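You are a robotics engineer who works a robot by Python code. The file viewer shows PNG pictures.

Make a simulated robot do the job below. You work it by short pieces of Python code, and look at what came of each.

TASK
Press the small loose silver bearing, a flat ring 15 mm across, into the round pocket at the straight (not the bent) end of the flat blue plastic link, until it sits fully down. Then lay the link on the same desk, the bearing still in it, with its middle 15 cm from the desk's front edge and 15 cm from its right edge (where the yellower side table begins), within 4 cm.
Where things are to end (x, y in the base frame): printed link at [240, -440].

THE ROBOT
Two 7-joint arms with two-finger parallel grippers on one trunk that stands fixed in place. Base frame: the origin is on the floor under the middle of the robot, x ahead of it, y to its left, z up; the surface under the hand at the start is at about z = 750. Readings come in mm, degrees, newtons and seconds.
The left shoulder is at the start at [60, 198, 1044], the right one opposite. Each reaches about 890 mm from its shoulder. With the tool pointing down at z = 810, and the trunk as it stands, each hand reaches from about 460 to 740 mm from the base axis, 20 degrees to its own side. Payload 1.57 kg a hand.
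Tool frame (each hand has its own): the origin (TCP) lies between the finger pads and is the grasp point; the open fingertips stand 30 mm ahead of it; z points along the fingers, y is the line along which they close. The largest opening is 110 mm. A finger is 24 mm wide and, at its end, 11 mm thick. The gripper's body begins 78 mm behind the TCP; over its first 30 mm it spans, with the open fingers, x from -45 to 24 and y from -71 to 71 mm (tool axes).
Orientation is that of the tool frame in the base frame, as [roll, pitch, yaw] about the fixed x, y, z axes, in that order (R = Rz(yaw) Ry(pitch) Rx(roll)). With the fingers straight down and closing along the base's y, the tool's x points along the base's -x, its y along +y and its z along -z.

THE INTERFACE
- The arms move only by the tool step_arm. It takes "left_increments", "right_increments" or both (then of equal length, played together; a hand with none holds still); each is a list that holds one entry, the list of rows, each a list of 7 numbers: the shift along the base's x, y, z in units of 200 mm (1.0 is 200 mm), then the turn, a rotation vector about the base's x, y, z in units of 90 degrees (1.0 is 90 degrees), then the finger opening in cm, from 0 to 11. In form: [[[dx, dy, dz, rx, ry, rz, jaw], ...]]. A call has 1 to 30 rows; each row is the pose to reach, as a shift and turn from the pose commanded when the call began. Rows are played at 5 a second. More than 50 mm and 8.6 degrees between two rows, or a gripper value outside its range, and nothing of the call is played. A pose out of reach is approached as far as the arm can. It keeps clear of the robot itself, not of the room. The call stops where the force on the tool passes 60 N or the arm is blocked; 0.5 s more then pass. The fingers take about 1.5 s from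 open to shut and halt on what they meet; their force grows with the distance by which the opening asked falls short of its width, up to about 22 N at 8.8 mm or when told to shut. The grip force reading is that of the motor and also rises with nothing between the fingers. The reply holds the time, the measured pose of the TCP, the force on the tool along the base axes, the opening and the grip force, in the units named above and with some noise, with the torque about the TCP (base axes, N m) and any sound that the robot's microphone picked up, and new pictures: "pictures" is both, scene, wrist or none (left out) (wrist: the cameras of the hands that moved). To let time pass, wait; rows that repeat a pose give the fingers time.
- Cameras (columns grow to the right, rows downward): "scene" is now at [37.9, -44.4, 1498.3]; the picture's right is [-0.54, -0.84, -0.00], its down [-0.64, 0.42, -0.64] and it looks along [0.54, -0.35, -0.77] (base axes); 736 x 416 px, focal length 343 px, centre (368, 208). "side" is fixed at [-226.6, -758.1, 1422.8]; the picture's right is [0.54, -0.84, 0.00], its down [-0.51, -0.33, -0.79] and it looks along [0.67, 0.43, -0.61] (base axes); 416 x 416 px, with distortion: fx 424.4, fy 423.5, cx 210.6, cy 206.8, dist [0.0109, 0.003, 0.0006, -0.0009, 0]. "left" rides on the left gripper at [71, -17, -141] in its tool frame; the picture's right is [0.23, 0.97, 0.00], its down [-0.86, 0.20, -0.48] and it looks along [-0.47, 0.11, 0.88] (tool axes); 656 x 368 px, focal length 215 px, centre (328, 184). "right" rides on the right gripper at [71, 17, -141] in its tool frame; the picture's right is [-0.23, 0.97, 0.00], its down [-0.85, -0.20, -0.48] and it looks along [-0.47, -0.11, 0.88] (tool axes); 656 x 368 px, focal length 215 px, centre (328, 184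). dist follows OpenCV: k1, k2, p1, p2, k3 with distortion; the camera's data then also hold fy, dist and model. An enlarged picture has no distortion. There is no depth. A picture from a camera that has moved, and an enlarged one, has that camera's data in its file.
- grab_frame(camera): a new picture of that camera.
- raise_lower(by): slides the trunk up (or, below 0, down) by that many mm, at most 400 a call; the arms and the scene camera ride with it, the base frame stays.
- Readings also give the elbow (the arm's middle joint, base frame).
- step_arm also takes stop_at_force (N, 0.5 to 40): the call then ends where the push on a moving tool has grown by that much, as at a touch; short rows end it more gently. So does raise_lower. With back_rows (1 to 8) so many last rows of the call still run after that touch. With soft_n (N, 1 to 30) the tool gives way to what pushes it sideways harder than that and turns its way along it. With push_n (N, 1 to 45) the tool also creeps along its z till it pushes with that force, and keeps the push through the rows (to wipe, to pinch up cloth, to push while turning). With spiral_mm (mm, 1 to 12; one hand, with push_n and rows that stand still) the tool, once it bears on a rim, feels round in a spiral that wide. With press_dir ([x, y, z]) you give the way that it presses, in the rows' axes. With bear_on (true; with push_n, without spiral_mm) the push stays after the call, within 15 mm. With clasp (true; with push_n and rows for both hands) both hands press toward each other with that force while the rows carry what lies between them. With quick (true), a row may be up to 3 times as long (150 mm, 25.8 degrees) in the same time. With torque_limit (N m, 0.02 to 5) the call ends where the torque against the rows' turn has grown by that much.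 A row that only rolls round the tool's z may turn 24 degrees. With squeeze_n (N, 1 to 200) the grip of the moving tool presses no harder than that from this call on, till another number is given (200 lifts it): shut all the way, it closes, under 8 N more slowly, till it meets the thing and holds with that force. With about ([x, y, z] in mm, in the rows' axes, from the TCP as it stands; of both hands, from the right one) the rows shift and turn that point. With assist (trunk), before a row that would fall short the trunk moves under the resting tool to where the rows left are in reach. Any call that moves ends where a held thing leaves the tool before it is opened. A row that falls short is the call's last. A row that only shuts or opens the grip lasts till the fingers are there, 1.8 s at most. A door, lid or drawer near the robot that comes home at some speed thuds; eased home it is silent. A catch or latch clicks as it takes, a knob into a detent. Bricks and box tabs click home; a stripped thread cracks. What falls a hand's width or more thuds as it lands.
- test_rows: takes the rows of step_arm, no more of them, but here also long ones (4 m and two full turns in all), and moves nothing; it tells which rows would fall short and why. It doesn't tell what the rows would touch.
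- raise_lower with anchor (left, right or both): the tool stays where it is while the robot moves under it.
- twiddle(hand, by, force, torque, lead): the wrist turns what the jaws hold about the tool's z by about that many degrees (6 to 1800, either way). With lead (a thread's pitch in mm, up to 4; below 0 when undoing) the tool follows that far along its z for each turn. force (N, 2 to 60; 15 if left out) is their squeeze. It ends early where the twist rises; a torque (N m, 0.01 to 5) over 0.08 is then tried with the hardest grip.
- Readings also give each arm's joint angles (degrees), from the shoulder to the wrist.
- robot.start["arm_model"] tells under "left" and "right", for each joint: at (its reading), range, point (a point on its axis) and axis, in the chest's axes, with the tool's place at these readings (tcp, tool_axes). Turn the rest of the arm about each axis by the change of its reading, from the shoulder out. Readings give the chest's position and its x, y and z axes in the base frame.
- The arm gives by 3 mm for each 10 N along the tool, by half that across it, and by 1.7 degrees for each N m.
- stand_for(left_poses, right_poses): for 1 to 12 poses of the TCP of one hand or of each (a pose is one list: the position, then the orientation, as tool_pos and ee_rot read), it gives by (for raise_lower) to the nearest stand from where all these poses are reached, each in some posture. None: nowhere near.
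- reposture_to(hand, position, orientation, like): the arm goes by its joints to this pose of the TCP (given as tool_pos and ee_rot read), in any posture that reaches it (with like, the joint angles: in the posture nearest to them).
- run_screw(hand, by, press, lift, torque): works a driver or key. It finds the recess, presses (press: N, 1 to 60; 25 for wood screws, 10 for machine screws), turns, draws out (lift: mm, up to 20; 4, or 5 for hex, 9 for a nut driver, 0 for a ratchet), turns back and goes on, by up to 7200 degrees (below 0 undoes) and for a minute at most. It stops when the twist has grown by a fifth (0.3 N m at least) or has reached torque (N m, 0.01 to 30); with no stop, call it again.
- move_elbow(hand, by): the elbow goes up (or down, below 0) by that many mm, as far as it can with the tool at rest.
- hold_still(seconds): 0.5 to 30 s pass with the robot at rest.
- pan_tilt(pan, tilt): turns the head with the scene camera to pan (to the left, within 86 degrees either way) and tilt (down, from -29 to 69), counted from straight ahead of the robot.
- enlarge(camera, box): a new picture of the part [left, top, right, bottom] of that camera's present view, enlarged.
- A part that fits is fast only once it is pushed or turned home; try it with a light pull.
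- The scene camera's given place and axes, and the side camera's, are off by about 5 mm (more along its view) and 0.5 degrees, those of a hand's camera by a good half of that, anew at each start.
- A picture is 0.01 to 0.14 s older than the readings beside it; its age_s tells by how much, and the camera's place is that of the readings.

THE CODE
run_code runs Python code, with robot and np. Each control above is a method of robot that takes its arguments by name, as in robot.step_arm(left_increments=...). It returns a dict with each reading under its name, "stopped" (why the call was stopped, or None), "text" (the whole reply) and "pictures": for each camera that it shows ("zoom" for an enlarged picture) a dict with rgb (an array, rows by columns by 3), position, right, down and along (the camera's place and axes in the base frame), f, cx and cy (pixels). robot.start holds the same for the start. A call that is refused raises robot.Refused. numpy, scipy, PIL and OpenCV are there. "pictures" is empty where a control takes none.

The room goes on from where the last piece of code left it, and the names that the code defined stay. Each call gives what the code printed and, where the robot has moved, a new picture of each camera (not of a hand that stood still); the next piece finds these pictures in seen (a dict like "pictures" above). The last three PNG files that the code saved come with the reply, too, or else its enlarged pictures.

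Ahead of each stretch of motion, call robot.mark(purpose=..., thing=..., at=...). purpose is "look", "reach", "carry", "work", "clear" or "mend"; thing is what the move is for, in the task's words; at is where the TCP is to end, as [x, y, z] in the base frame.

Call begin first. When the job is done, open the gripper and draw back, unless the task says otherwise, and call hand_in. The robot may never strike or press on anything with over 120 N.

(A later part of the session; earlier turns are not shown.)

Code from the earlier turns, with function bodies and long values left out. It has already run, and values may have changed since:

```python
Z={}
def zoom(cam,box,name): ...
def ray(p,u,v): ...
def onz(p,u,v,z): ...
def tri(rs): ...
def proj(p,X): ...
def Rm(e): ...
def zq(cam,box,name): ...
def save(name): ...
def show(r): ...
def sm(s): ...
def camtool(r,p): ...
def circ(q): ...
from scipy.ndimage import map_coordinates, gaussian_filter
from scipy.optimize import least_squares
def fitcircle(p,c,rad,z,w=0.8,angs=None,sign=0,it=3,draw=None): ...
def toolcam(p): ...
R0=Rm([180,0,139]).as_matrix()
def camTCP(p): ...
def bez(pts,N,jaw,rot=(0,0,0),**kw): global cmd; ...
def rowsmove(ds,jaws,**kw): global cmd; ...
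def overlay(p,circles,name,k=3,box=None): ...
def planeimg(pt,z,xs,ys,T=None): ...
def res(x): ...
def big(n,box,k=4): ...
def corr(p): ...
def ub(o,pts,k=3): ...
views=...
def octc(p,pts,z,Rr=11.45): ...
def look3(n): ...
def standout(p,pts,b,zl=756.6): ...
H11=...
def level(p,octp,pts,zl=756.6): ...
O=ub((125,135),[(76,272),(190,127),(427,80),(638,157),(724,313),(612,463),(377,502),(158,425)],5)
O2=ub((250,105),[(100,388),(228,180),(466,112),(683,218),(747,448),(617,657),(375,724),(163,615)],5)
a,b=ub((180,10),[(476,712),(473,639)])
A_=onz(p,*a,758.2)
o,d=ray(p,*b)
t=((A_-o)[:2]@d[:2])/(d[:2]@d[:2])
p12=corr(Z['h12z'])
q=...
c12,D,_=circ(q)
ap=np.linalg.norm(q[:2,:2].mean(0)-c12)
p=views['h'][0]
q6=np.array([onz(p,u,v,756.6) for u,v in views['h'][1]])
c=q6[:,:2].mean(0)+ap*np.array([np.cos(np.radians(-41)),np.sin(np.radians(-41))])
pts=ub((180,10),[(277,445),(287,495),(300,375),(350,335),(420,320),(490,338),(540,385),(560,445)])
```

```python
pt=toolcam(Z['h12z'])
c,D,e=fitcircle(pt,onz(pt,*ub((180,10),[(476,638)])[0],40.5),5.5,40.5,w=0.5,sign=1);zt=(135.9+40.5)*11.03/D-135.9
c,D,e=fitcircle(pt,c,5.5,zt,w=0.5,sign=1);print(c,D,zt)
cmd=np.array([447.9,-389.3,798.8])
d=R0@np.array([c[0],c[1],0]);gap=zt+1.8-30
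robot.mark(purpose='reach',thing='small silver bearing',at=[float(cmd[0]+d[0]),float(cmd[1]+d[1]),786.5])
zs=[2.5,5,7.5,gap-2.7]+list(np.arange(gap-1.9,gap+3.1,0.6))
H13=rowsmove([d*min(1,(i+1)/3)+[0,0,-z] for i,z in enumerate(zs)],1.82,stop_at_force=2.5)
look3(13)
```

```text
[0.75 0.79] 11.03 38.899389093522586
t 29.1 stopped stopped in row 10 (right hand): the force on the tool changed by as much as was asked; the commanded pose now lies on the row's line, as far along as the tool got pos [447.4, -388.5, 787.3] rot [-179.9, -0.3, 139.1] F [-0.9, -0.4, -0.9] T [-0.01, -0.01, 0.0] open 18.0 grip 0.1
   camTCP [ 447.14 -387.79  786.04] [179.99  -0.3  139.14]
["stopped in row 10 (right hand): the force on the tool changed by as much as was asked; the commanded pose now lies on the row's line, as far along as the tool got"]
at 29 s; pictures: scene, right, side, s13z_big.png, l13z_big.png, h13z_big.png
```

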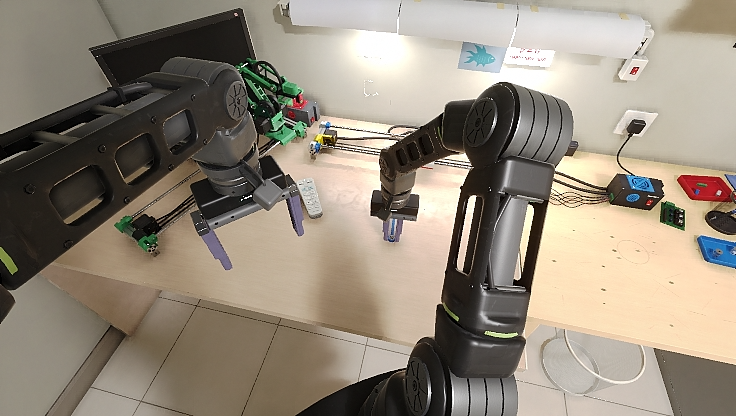

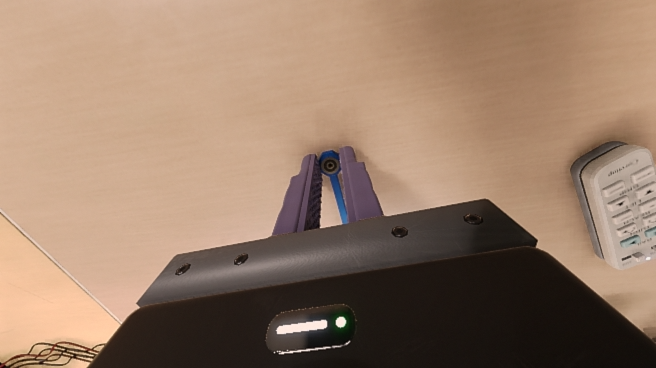

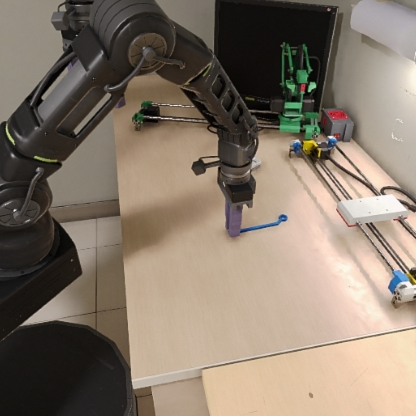

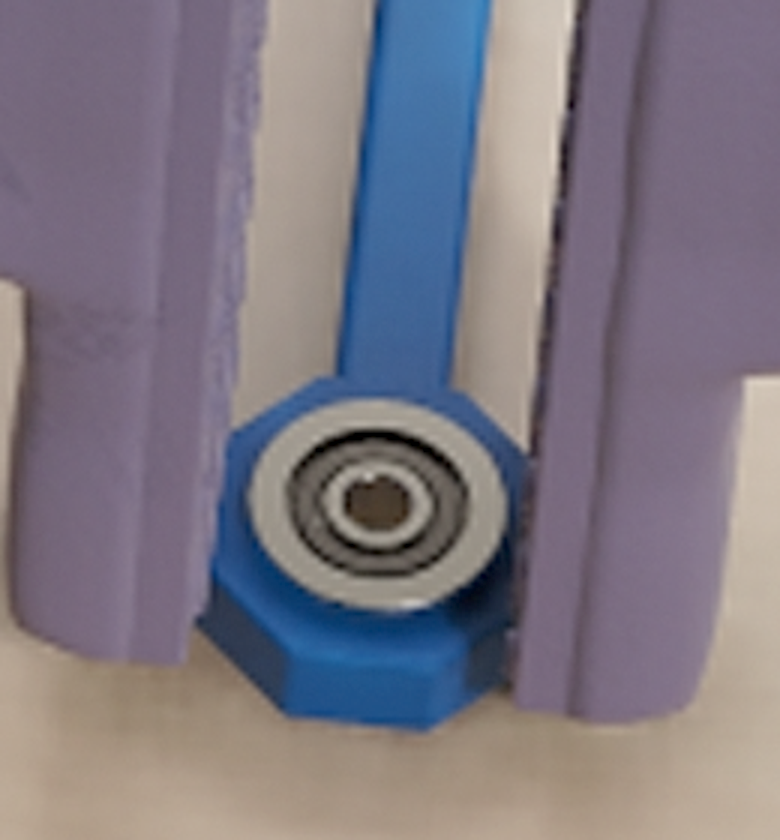

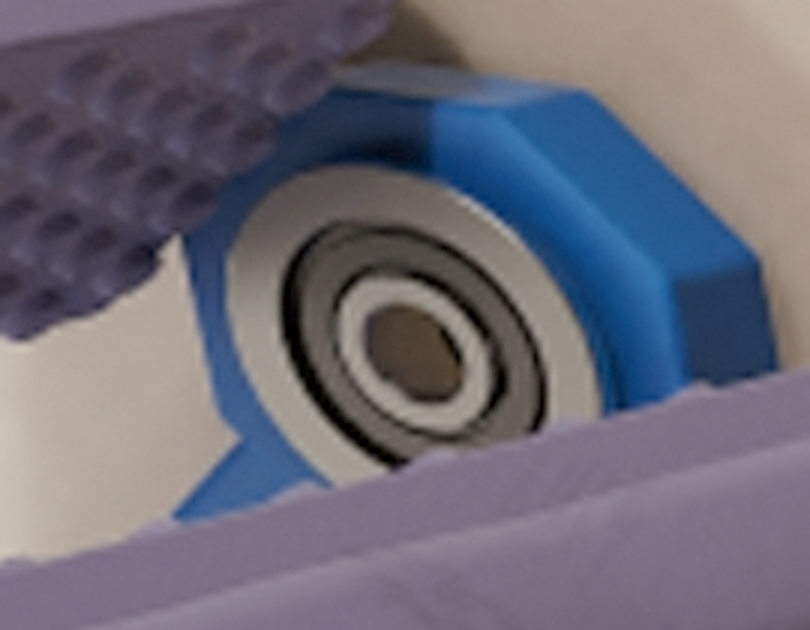

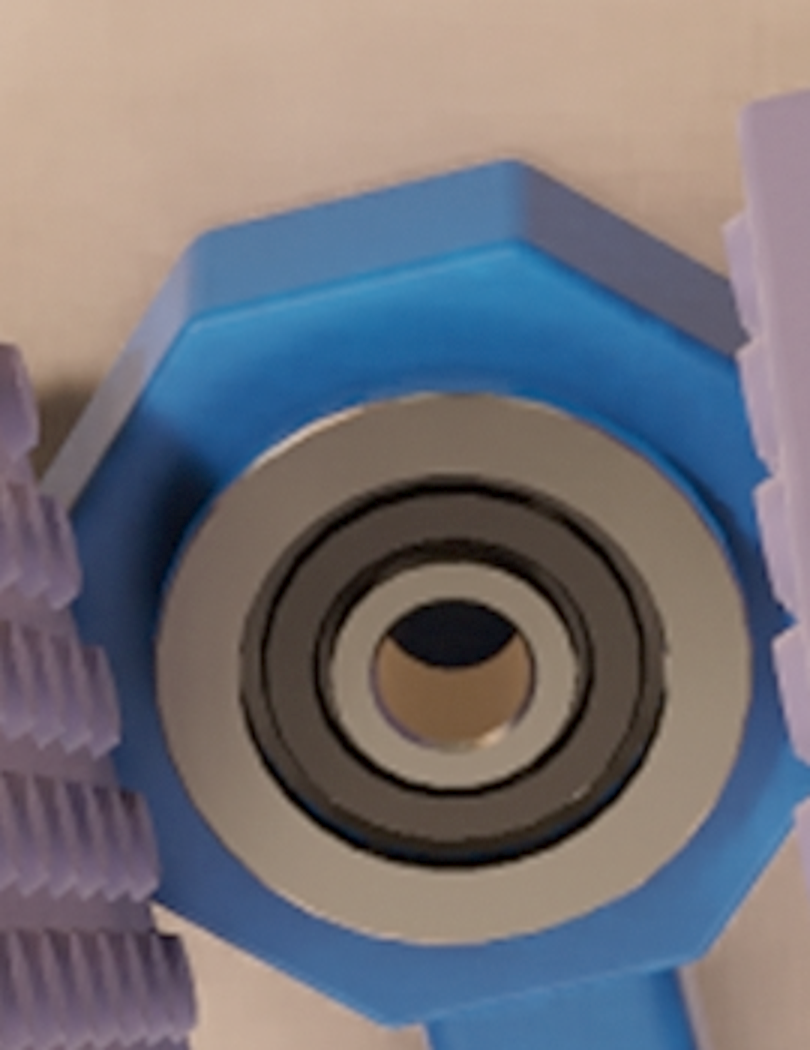

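```python
robot.mark(purpose='work',thing='small silver bearing',at=[447.2,-388,789])
H14=rowsmove([[0,0,0]]*3,0,squeeze_n=9)
if 12<H14['right_opening']<16:
    H15=rowsmove([[0,0,0.8],[0,0,1.7],[0,0,2.6]],0)
look3(15)
```

```text
t 30.5 stopped None pos [447.6, -388.3, 787.3] rot [179.9, 0.0, 139.1] F [0.0, 0.2, 0.4] T [0.03, 0.04, 0.0] open 14.4 grip 7.7
   camTCP [ 447.24 -387.18  785.98] [179.92   0.09 139.01]
t 31.4 stopped None pos [447.5, -387.3, 789.1] rot [-180.0, 0.0, 139.0] F [-0.3, -0.1, 0.7] T [-0.01, 0.0, -0.01] open 14.4 grip 7.9
   camTCP [ 448.39 -387.68  789.48] [179.94   0.07 139.03]
at 32 s; pictures: scene, right, side, s15z_big.png, l15z_big.png, h15z_big.png
```

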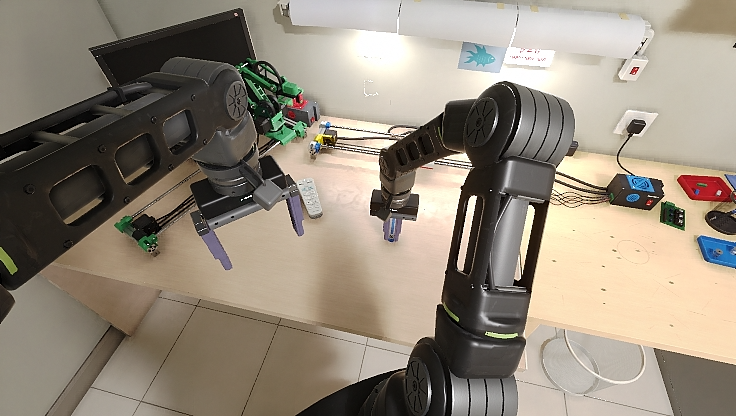

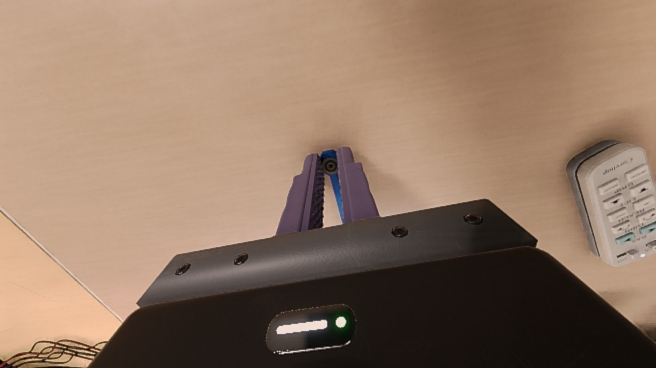

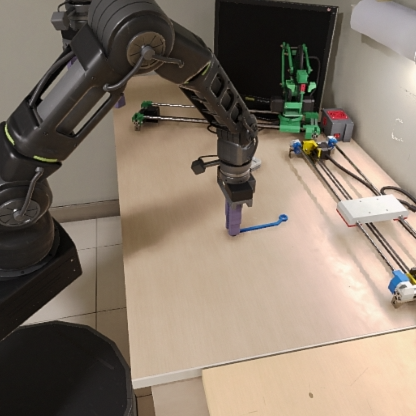

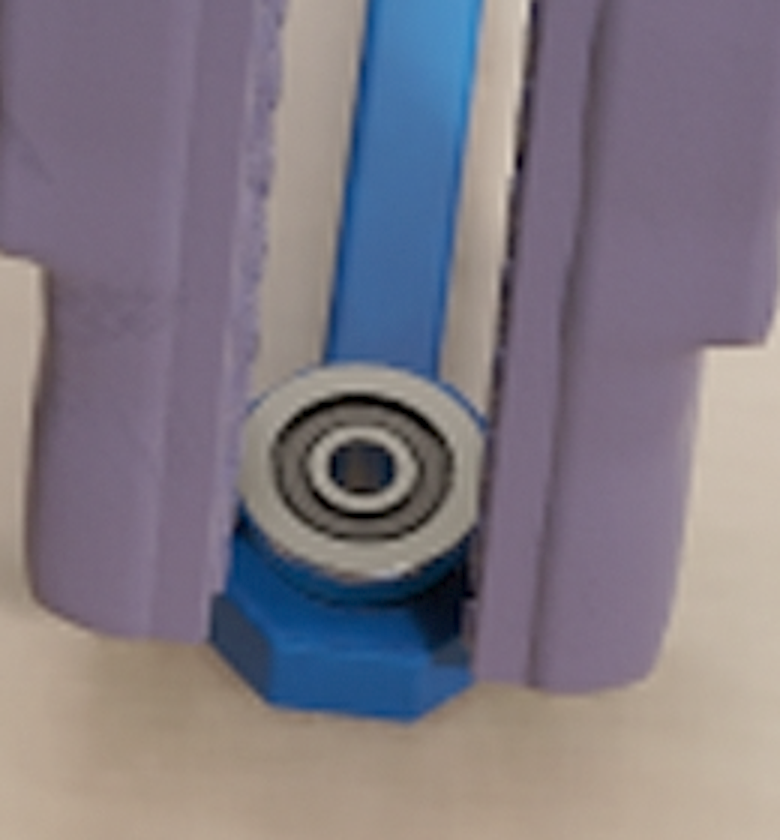

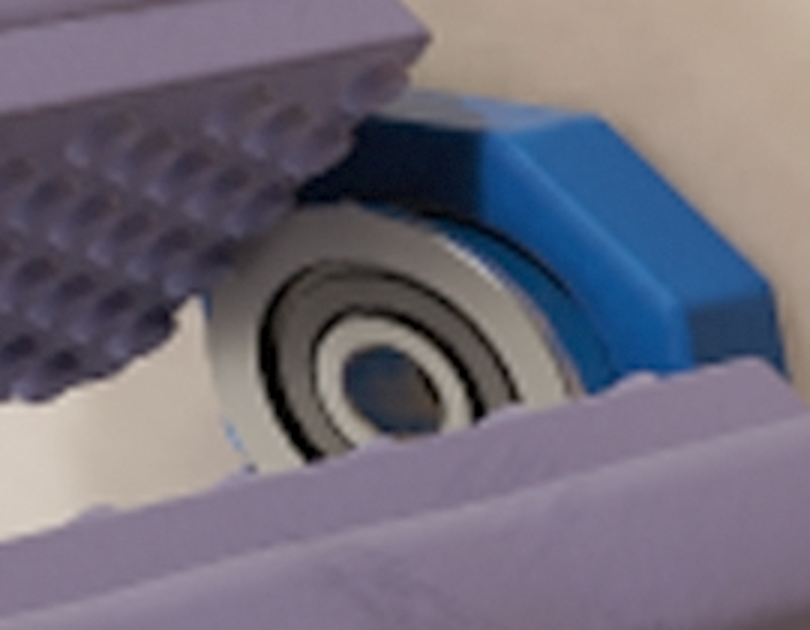

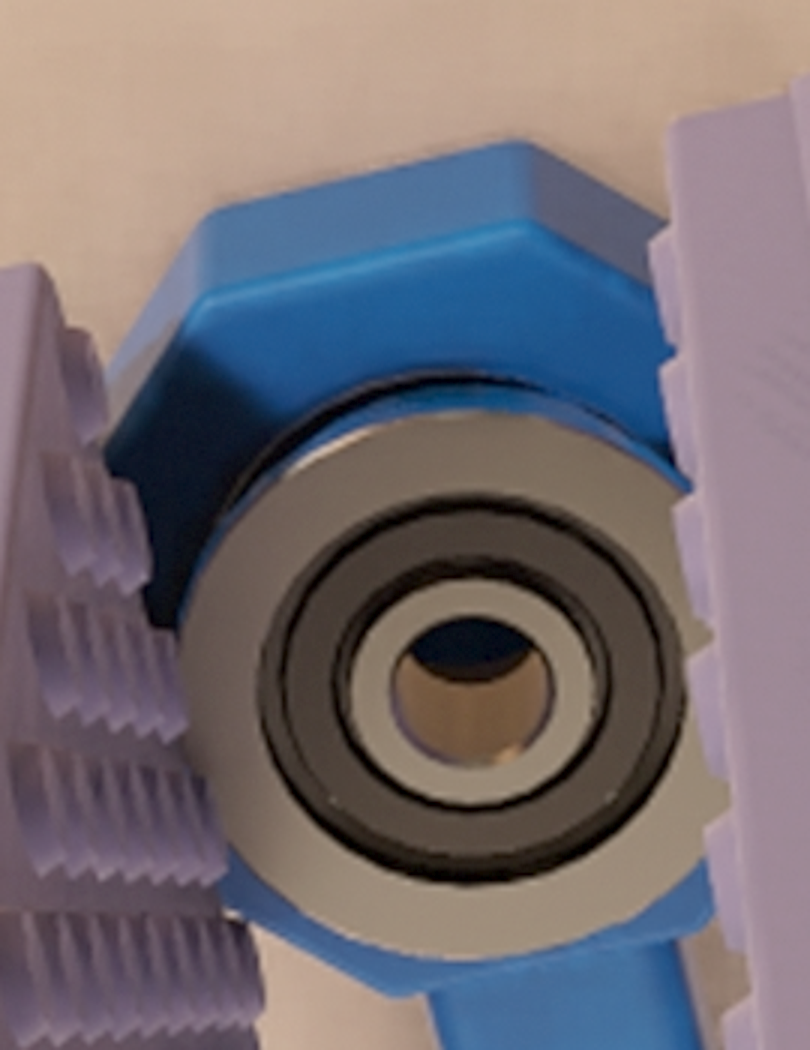

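```python
def octfit(pt,c,z,ang=0.,ap=10.4,sides=range(8),mask=None):
    img=gaussian_filter(pt['rgb'].astype(float),(0.8,0.8,0));c=np.array(c,float);x=[c[0],c[1],ang,ap]
    for w in (0.7,0.35):
        Q=[];K=[]
        for k in sides:
            a=np.radians(x[2]+45*k);n=np.array([np.cos(a),np.sin(a)]);t=np.array([-n[1],n[0]])
            for s_ in np.linspace(-3.3,3.3,14):
                if k==4 and abs(s_)<3.4: continue
                rs=np.linspace(x[3]-w,x[3]+w,57);X=np.c_[x[:2]+np.outer(rs,n)+s_*t,np.full(57,z)]
                if mask and not mask(X[28]): continue
                uv=proj(pt,X)-.5
                pr=np.array([map_coordinates(img[...,ch],[uv[:,1],uv[:,0]],order=3,prefilter=False) for ch in range(3)])
                Q.append(X[np.argmax(np.linalg.norm(np.gradient(pr,axis=1),axis=0)),:2]);K.append(k)
        Q=np.array(Q);K=np.array(K)
        s=least_squares(lambda x:((Q-x[:2])*np.c_[np.cos(np.radians(x[2]+45*K)),np.sin(np.radians(x[2]+45*K))]).sum(1)-x[3],x,loss='cauchy',f_scale=0.05);x=s.x
    return x,np.median(abs(s.fun))
for n,b,h,m in [('h9z',(457,475),1.8,None),('h12z',(476,638),1.8,None),('h13z',(454,675),1.8,lambda X:-9<X[1]<7.5),('h15z',(472,692),4.4,lambda X:-7.3<X[1]<5.6)]:
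    pt=toolcam(Z[n]);z=32
    for i in range(2):
        c,D,e=fitcircle(pt,onz(pt,*ub((180,10),[b])[0],z),5.5,z,w=0.5,sign=1);z=(135.9+z)*11.05/D-135.9
    c,D,e=fitcircle(pt,onz(pt,*ub((180,10),[b])[0],z),5.5,z,w=0.5,sign=1)
    x,e2=octfit(pt,c,z+h,mask=m);print(n,round(z,2),c,x,round(e2,3),'bearing-link',c-x[:2])
print(H14['text'][-400:],H15['text'][-400:])
```

```text
h9z 37.61 [0.51 0.19] [ 0.46  0.28 -0.98 10.36] 0.012 bearing-link [ 0.05 -0.08]
h12z 39.21 [0.63 0.77] [ 0.7   0.76 -1.14 10.36] 0.012 bearing-link [-0.07  0.01]
h13z 28.27 [-1.1  -0.34] [-1.12 -0.36 -1.06 10.31] 0.017 bearing-link [0.02 0.02]
h15z 28.49 [-1.76  0.  ] [-1.97  0.11 -0.46 10.37] 0.022 bearing-link [ 0.22 -0.11]
.0]
right_opening: 14.4
right_grip_force: 7.7
right_joint angles: [25.9, 25.2, 0.8, 109.8, -29.5, 39.9, 37.8]
right_elbow: [209.6, -351.9, 1268.2]
right joints allow a turn about the tool's z of: [190.0, -230.0]
trunk travel left (down, up): [-492.0, 98.0]
chest position: [2.7, -0.6, 1044.0]
chest axes: [[1.0, 0.0, -0.0014], [0.0, 1.0, 0.0011], [0.0014, -0.0011, 1.0]]
head pan, tilt: [-32.9, 50.1] 01]
right_opening: 14.4
right_grip_force: 7.9
right_joint angles: [25.8, 24.9, 0.9, 109.8, -29.4, 40.2, 37.8]
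right_elbow: [210.1, -353.8, 1265.7]
right joints allow a turn about the tool's z of: [190.0, -230.0]
trunk travel left (down, up): [-492.0, 98.0]
chest position: [2.7, -0.6, 1044.0]
chest axes: [[1.0, 0.0, -0.0014], [0.0, 1.0, 0.0011], [0.0014, -0.0011, 1.0]]
head pan, tilt: [-32.9, 50.1]
at 32 s; pictures: none, as the robot has not moved
```

```python
robot.mark(purpose='work',thing='small silver bearing',at=[447.3,-387.8,786.5])
d=R0@np.array([-0.2,0.1,0])
H16=rowsmove([d*min(1,i/5)+[0,0,z] for i,z in enumerate([2,7,14,18,14,8,4,2.6])],0)
def measure(n,h,guess=(472,692),m=lambda X:-7.3<X[1]<5.6 and X[0]>2,z=28.4):
    pt=toolcam(Z[n])
    c,D,e=fitcircle(pt,onz(pt,*ub((180,10),[guess])[0],z),5.5,z,w=0.5,sign=1)
    x,e2=octfit(pt,c,z+h,mask=m);print(n,h,c,D,e,x,round(e2,3),'bearing-link',c-x[:2])
look3(16)
```

```text
t 33.4 stopped None pos [447.2, -389.4, 791.8] rot [-180.0, 0.1, 139.0] F [-0.2, -0.3, -0.3] T [0.03, 0.0, -0.02] open 14.4 grip 8.3
   camTCP [ 446.18 -388.95  791.47] [179.97  -0.01 139.01]
at 33 s; pictures: scene, side, s16z_big.png, l16z_big.png, h16z_big.png
```

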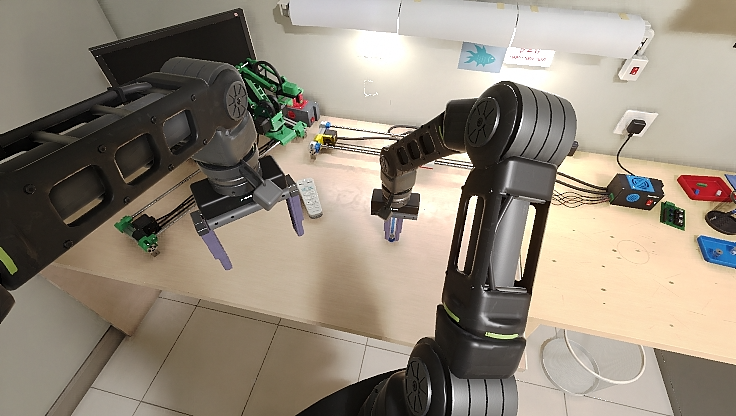

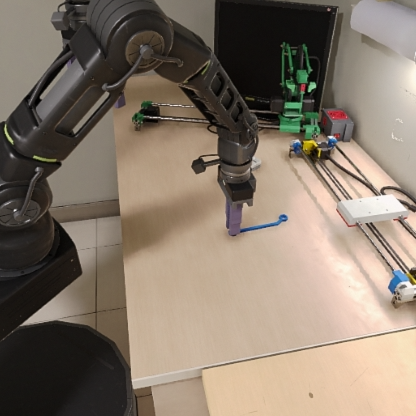

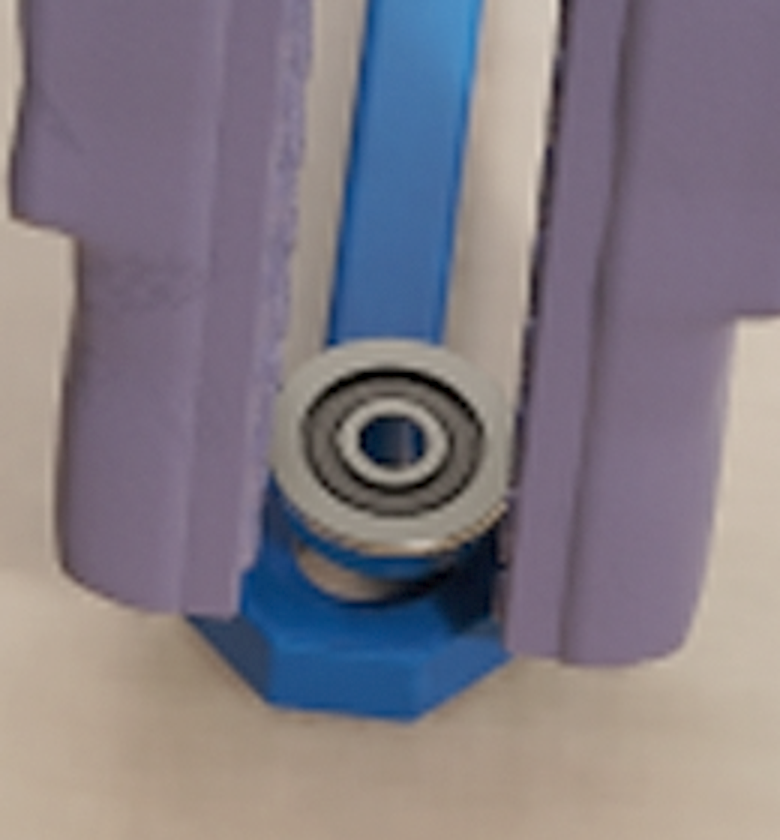

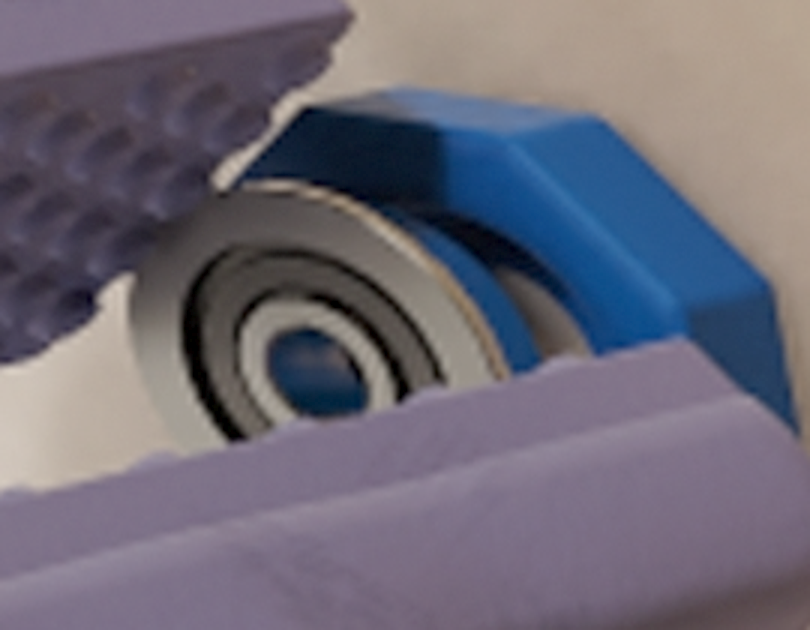

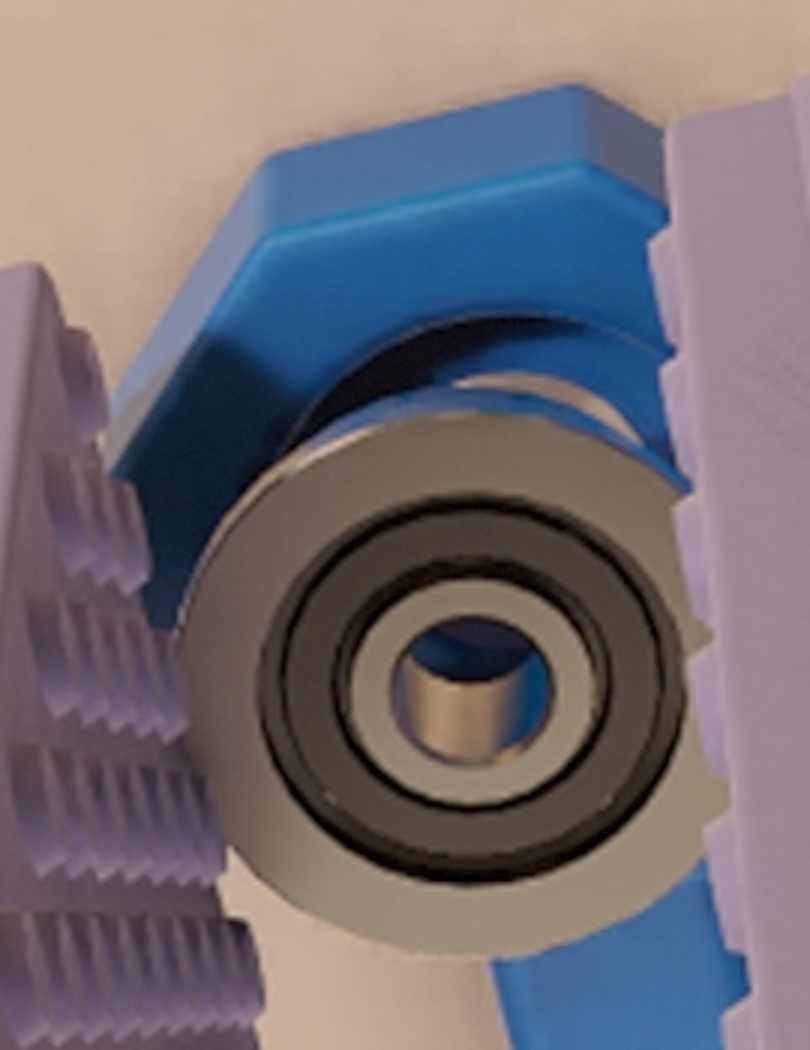

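```python
def rel(n,s,l,h):
    V={'s':(Z['s%dz'%n],ub((240,60),s[:-1]),ub((240,60),s[-1:])[0],10.92),'l':(Z['l%dz'%n],ub((190,80),l[:-1]),ub((190,80),l[-1:])[0],11.08),'h':(corr(Z['h%dz'%n]),ub((180,10),h[:-1]),ub((180,10),h[-1:])[0],11.24)}
    zb=camTCP(Z['h%dz'%n])[0][2]-28.4
    def offs(hh): return np.array([octc(p,pts,zb-hh,Rr)[0][:2]-onz(p,*b,zb)[:2] for p,pts,b,Rr in V.values()])
    hh=least_squares(lambda x:(offs(x[0])-offs(x[0]).mean(0)).ravel(),[6.],diff_step=1e-3).x[0]
    o=offs(hh);print('h',hh,'base',o,'tool',R0.T@np.r_[o.mean(0),0]);return hh,o.mean(0)
hh,o=rel(16,[(271,642),(419,657)],[(308,104),(510,139),(686,306)],[(266,237),(588,158),(472,692)])
measure('h16z',hh)
```

```text
h -56.47117572782982 base [[-14.28  27.72]
 [-12.93  19.39]
 [-13.23  19.58]] tool [24.76  7.93  0.  ]
h16z -56.47117572782982 [-1.72  0.01] 11.049 0.011 [-1.72  0.01  0.    9.35] 0.0 bearing-link [ 0. -0.]
at 33 s; pictures: none, as the robot has not moved
```

```python
hh,o=rel(16,[(271,642),(419,657),(393,442)],[(308,104),(510,139),(686,306),(316,377)],[(266,237),(588,158),(472,692)])
measure('h16z',hh)
```

```text
h 6.518450183500061 base [[0.61 1.39]
 [0.25 1.62]
 [0.45 1.41]] tool [0.64 1.4  0.  ]
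h16z 6.518450183500061 [-1.72  0.01] 11.049 0.011 [ 30.89 -12.93  -0.62 -22.19] 0.009 bearing-link [-32.61  12.94]
at 33 s; pictures: none, as the robot has not moved
```

```python
H17=rowsmove([[0.3,0.9,-0.3],[0.5,1.45,-0.7]],0)
look3(17)
```

```text
t 34.2 stopped None pos [447.5, -387.9, 790.6] rot [179.9, 0.1, 139.0] F [0.2, -0.1, -1.0] T [0.0, 0.0, 0.01] open 14.4 grip 8.3
   camTCP [ 447.43 -387.41  791.42] [179.89   0.03 139.07]
at 34 s; pictures: scene, side, s17z_big.png, l17z_big.png, h17z_big.png
```

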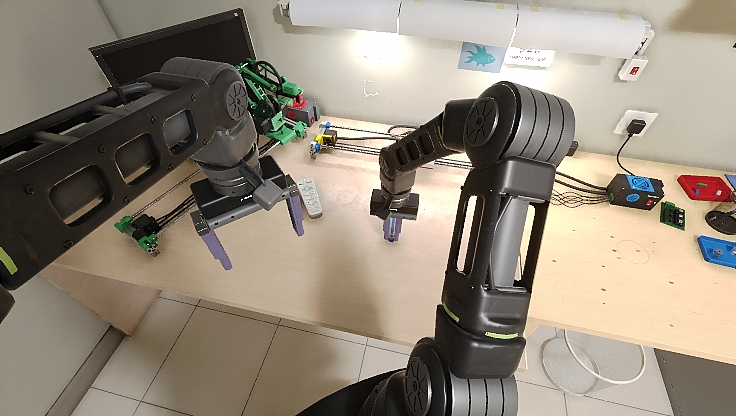

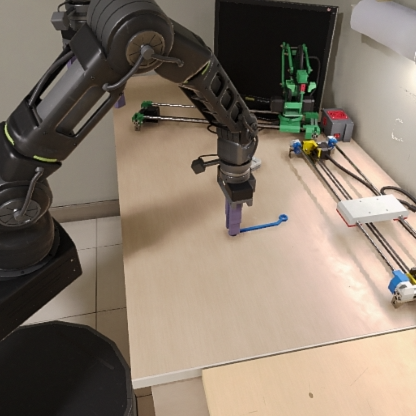

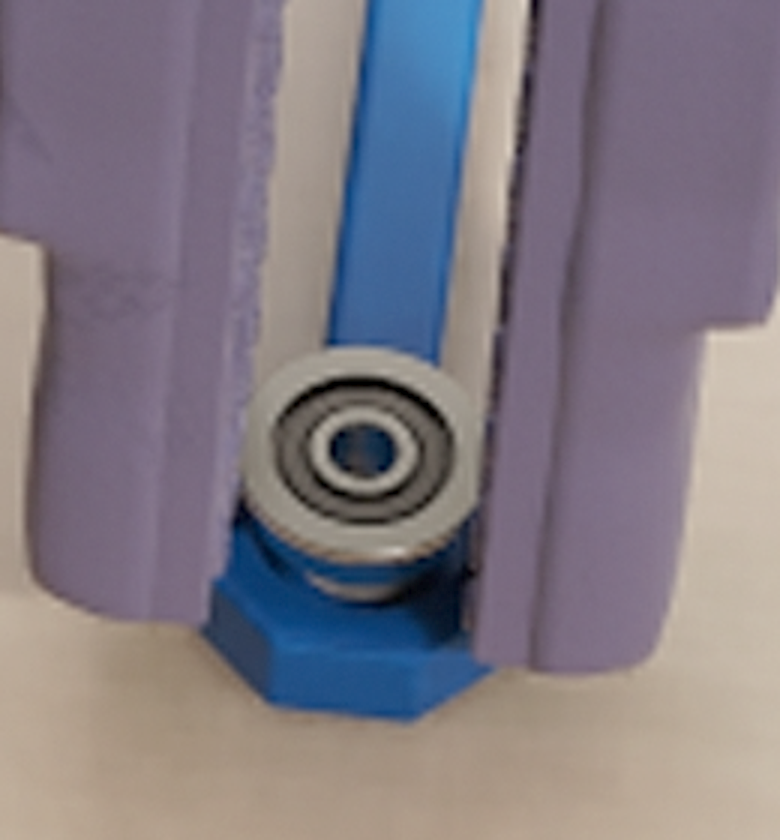

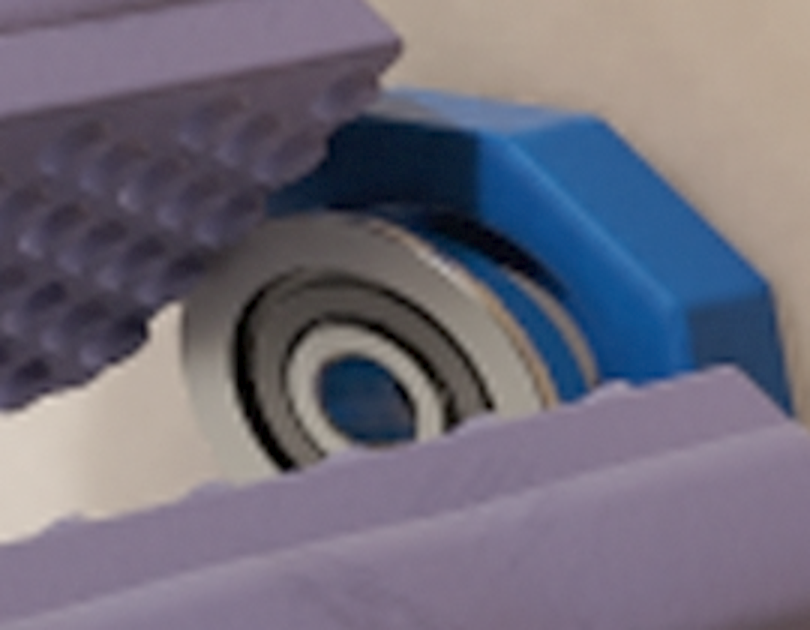

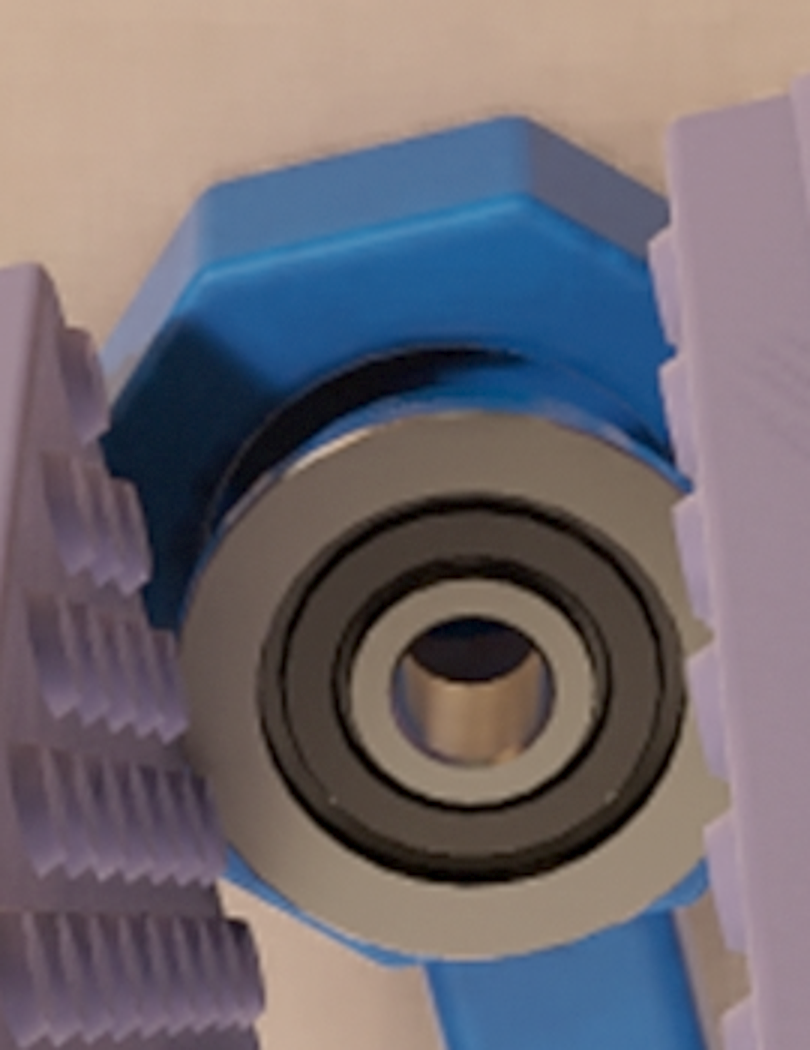

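```python
hh,o=rel(17,[(271,642),(419,657),(363,451)],[(510,139),(686,306),(366,399)],[(202,268),(524,191),(472,692)])
o=np.clip(o,-0.3,0.3)*0.5
H18=rowsmove([[o[0],o[1],-z] for z in np.arange(0.7,7.8,0.7)],0,stop_at_force=5)
look3(18)
```

```text
h 5.5258920576552475 base [[-0.35 -0.02]
 [-0.46  0.25]
 [-0.59  0.04]] tool [ 0.41 -0.24 -0.  ]
t 36.7 stopped stopped in row 10 (right hand): the force on the tool changed by as much as was asked; the commanded pose now lies on the row's line, as far along as the tool got pos [447.6, -387.5, 786.4] rot [-180.0, -0.1, 139.1] F [0.6, 0.6, 0.4] T [0.01, -0.01, -0.01] open 14.4 grip 8.2
   camTCP [ 447.23 -387.65  787.59] [179.99  -0.02 139.01]
["stopped in row 10 (right hand): the force on the tool changed by as much as was asked; the commanded pose now lies on the row's line, as far along as the tool got"]
at 37 s; pictures: scene, right, side, s18z_big.png, l18z_big.png, h18z_big.png
```

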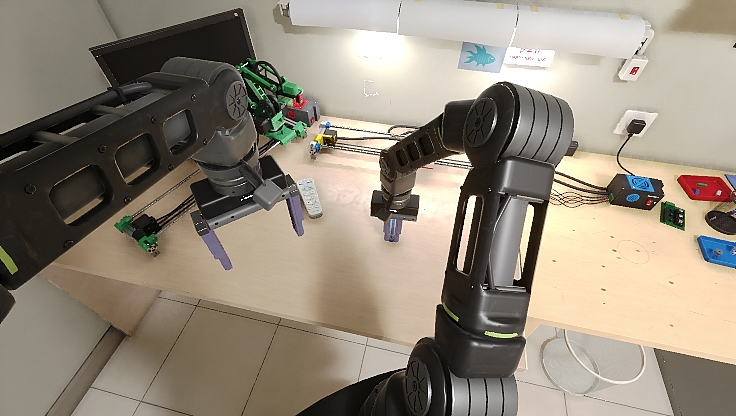

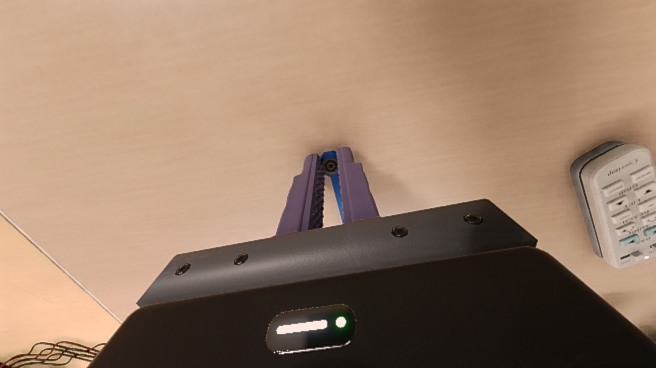

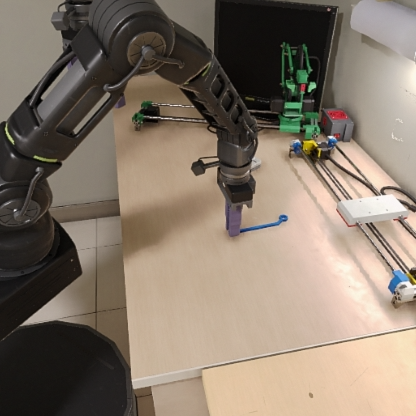

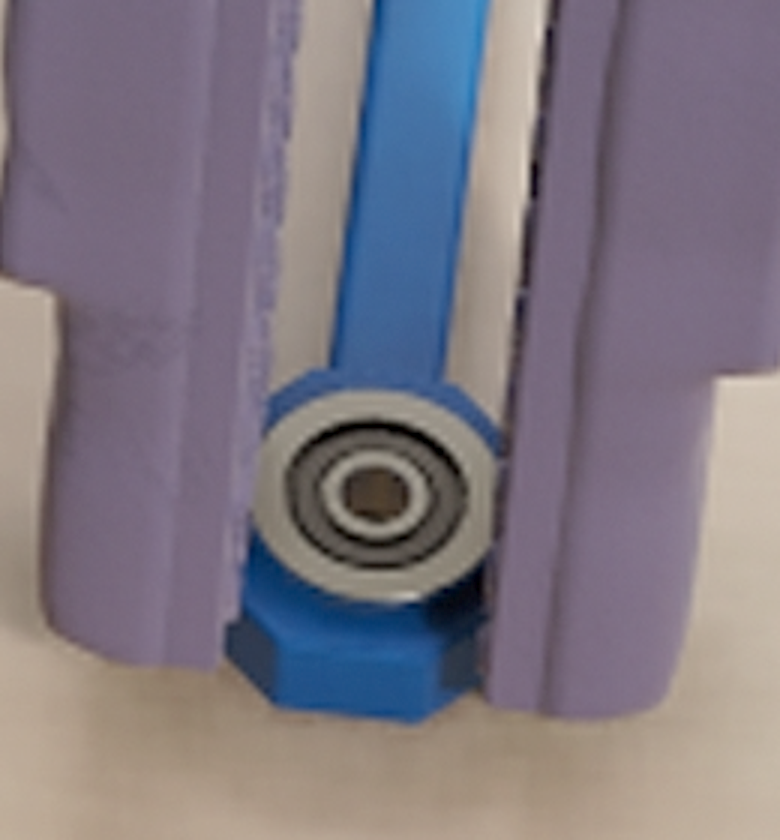

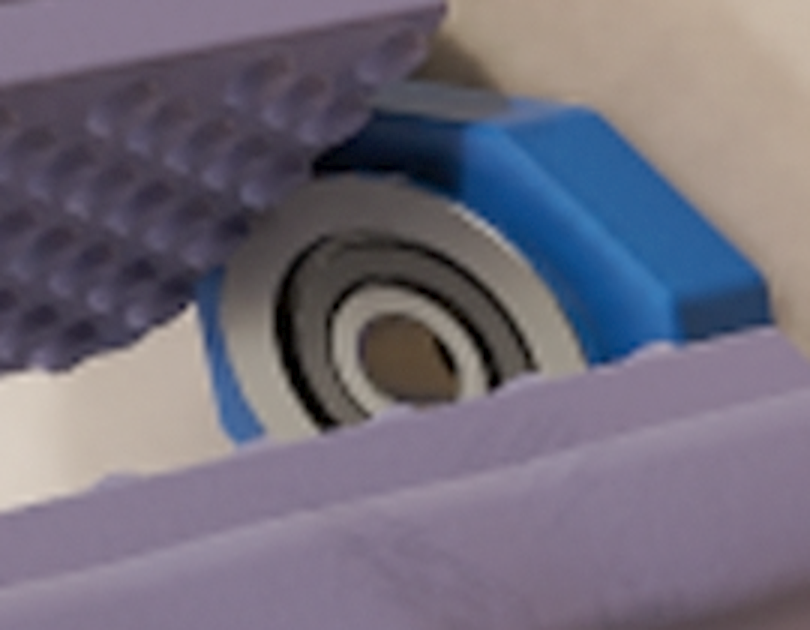

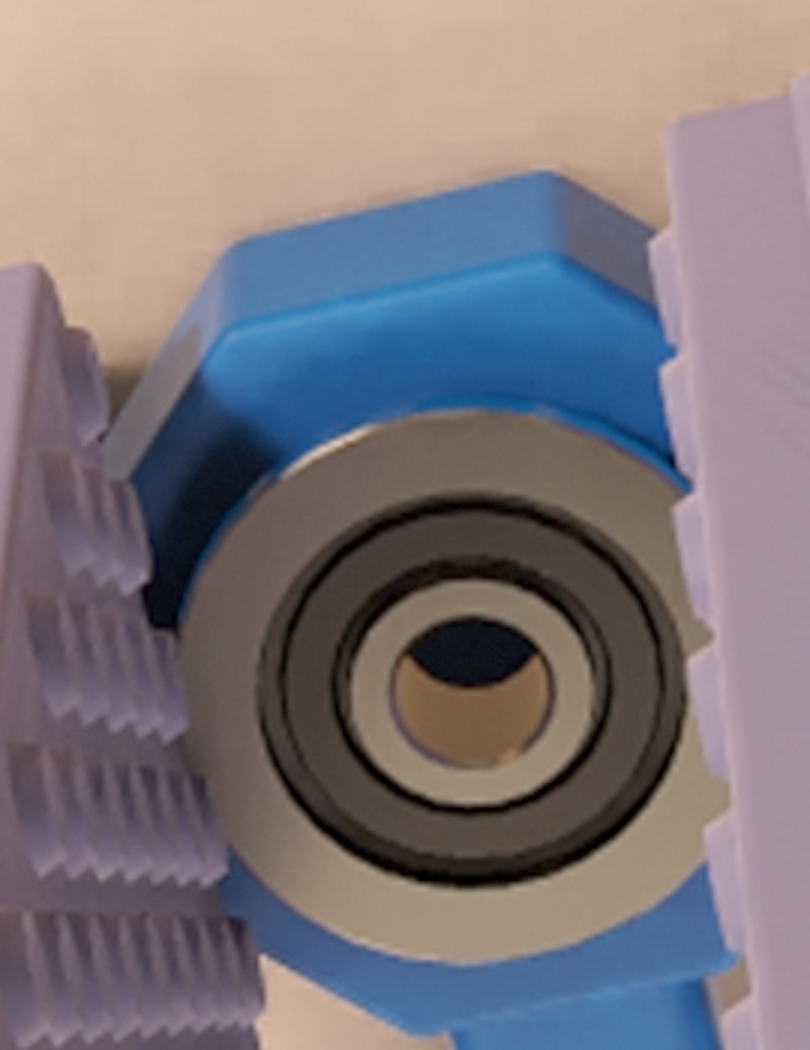

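```python
measure('h18z',2.3,m=lambda X:-7.3<X[1]<5.6)
H19=rowsmove([[0,0,0]]*9,0,push_n=30,squeeze_n=20)
print(H19['right_mean force'])
look3(19)
measure('h19z',1.8,m=lambda X:-7.0<X[1]<5.3)
```

```text
h18z 2.3 [-1.75 -0.  ] 11.096 0.011 [-1.75  0.01 -0.11 10.18] 0.009 bearing-link [ 0.   -0.01]
t 38.6 stopped None pos [447.2, -388.3, 785.4] rot [179.9, 0.4, 139.0] F [-3.2, -0.1, 28.8] T [-0.08, 0.07, -0.02] open 13.8 grip 21.3
   camTCP [ 446.1  -387.64  786.54] [179.97   0.43 139.01]
[-3.3, -0.54, 25.52]
h19z 1.8 [-1.76 -0.02] 11.041 0.012 [-1.56 -0.59 -0.63 10.19] 0.016 bearing-link [-0.19  0.56]
at 39 s; pictures: scene, side, s19z_big.png, l19z_big.png, h19z_big.png
```

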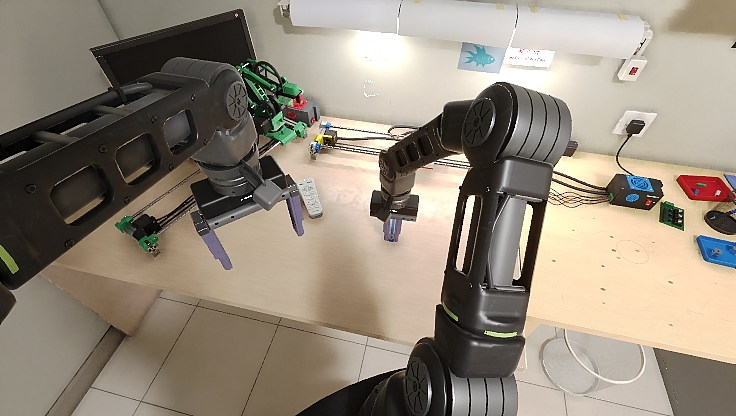

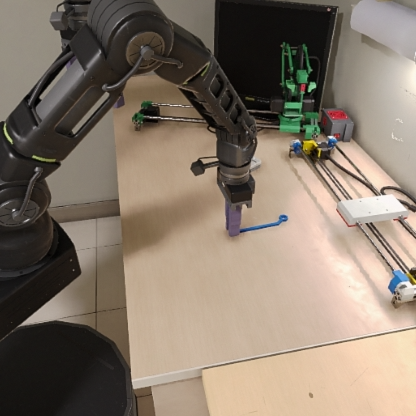

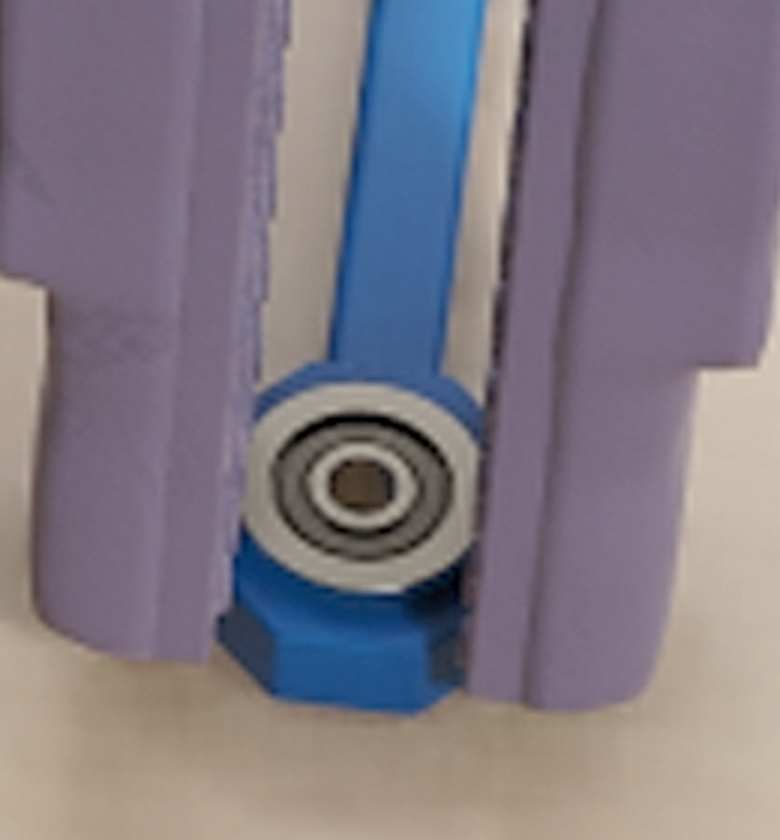

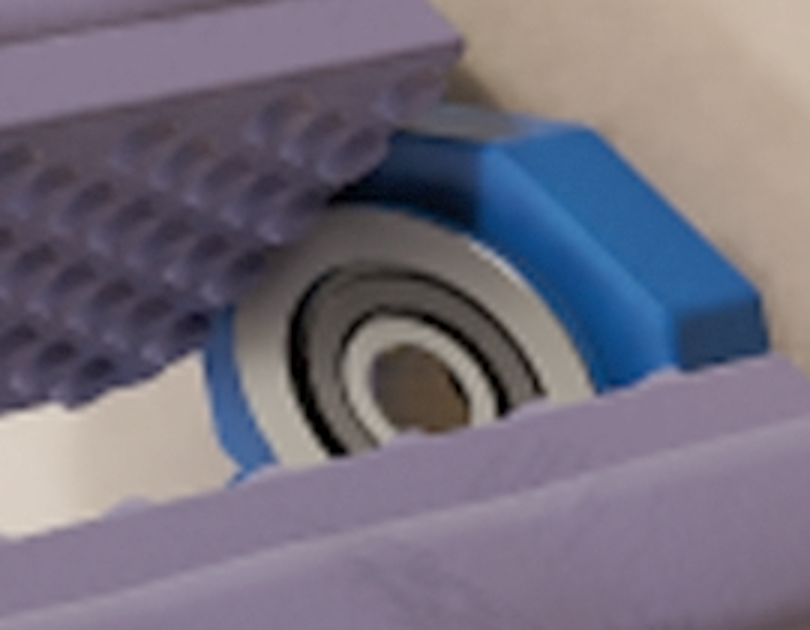

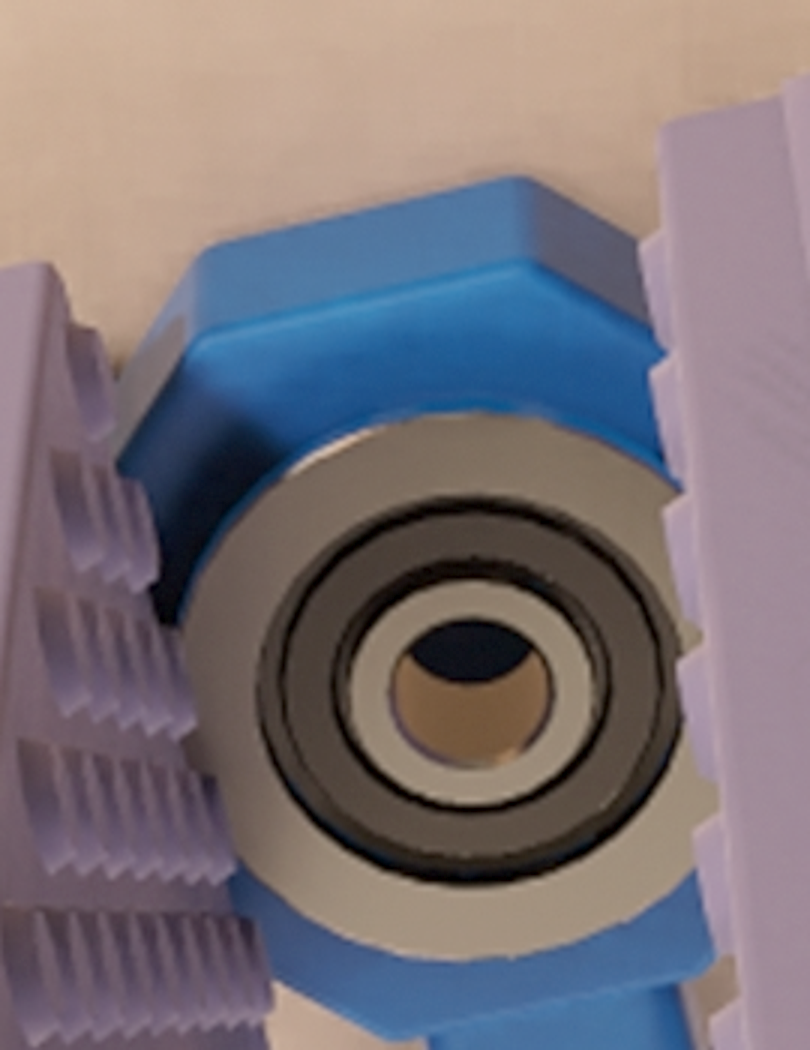

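```python
H20=rowsmove([[0,0,z] for z in (3.5,7,10,11.6,12.6)],0,squeeze_n=10)
look3(20)
```

```text
t 39.9 stopped None pos [445.1, -389.1, 786.6] rot [-179.9, -0.2, 139.0] F [0.2, 0.6, -0.5] T [0.01, 0.0, 0.04] open 14.4 grip 11.7
   camTCP [ 446.51 -386.58  786.85] [-179.96   -0.13  138.98]
at 40 s; pictures: scene, side, s20z_big.png, l20z_big.png, h20z_big.png
```

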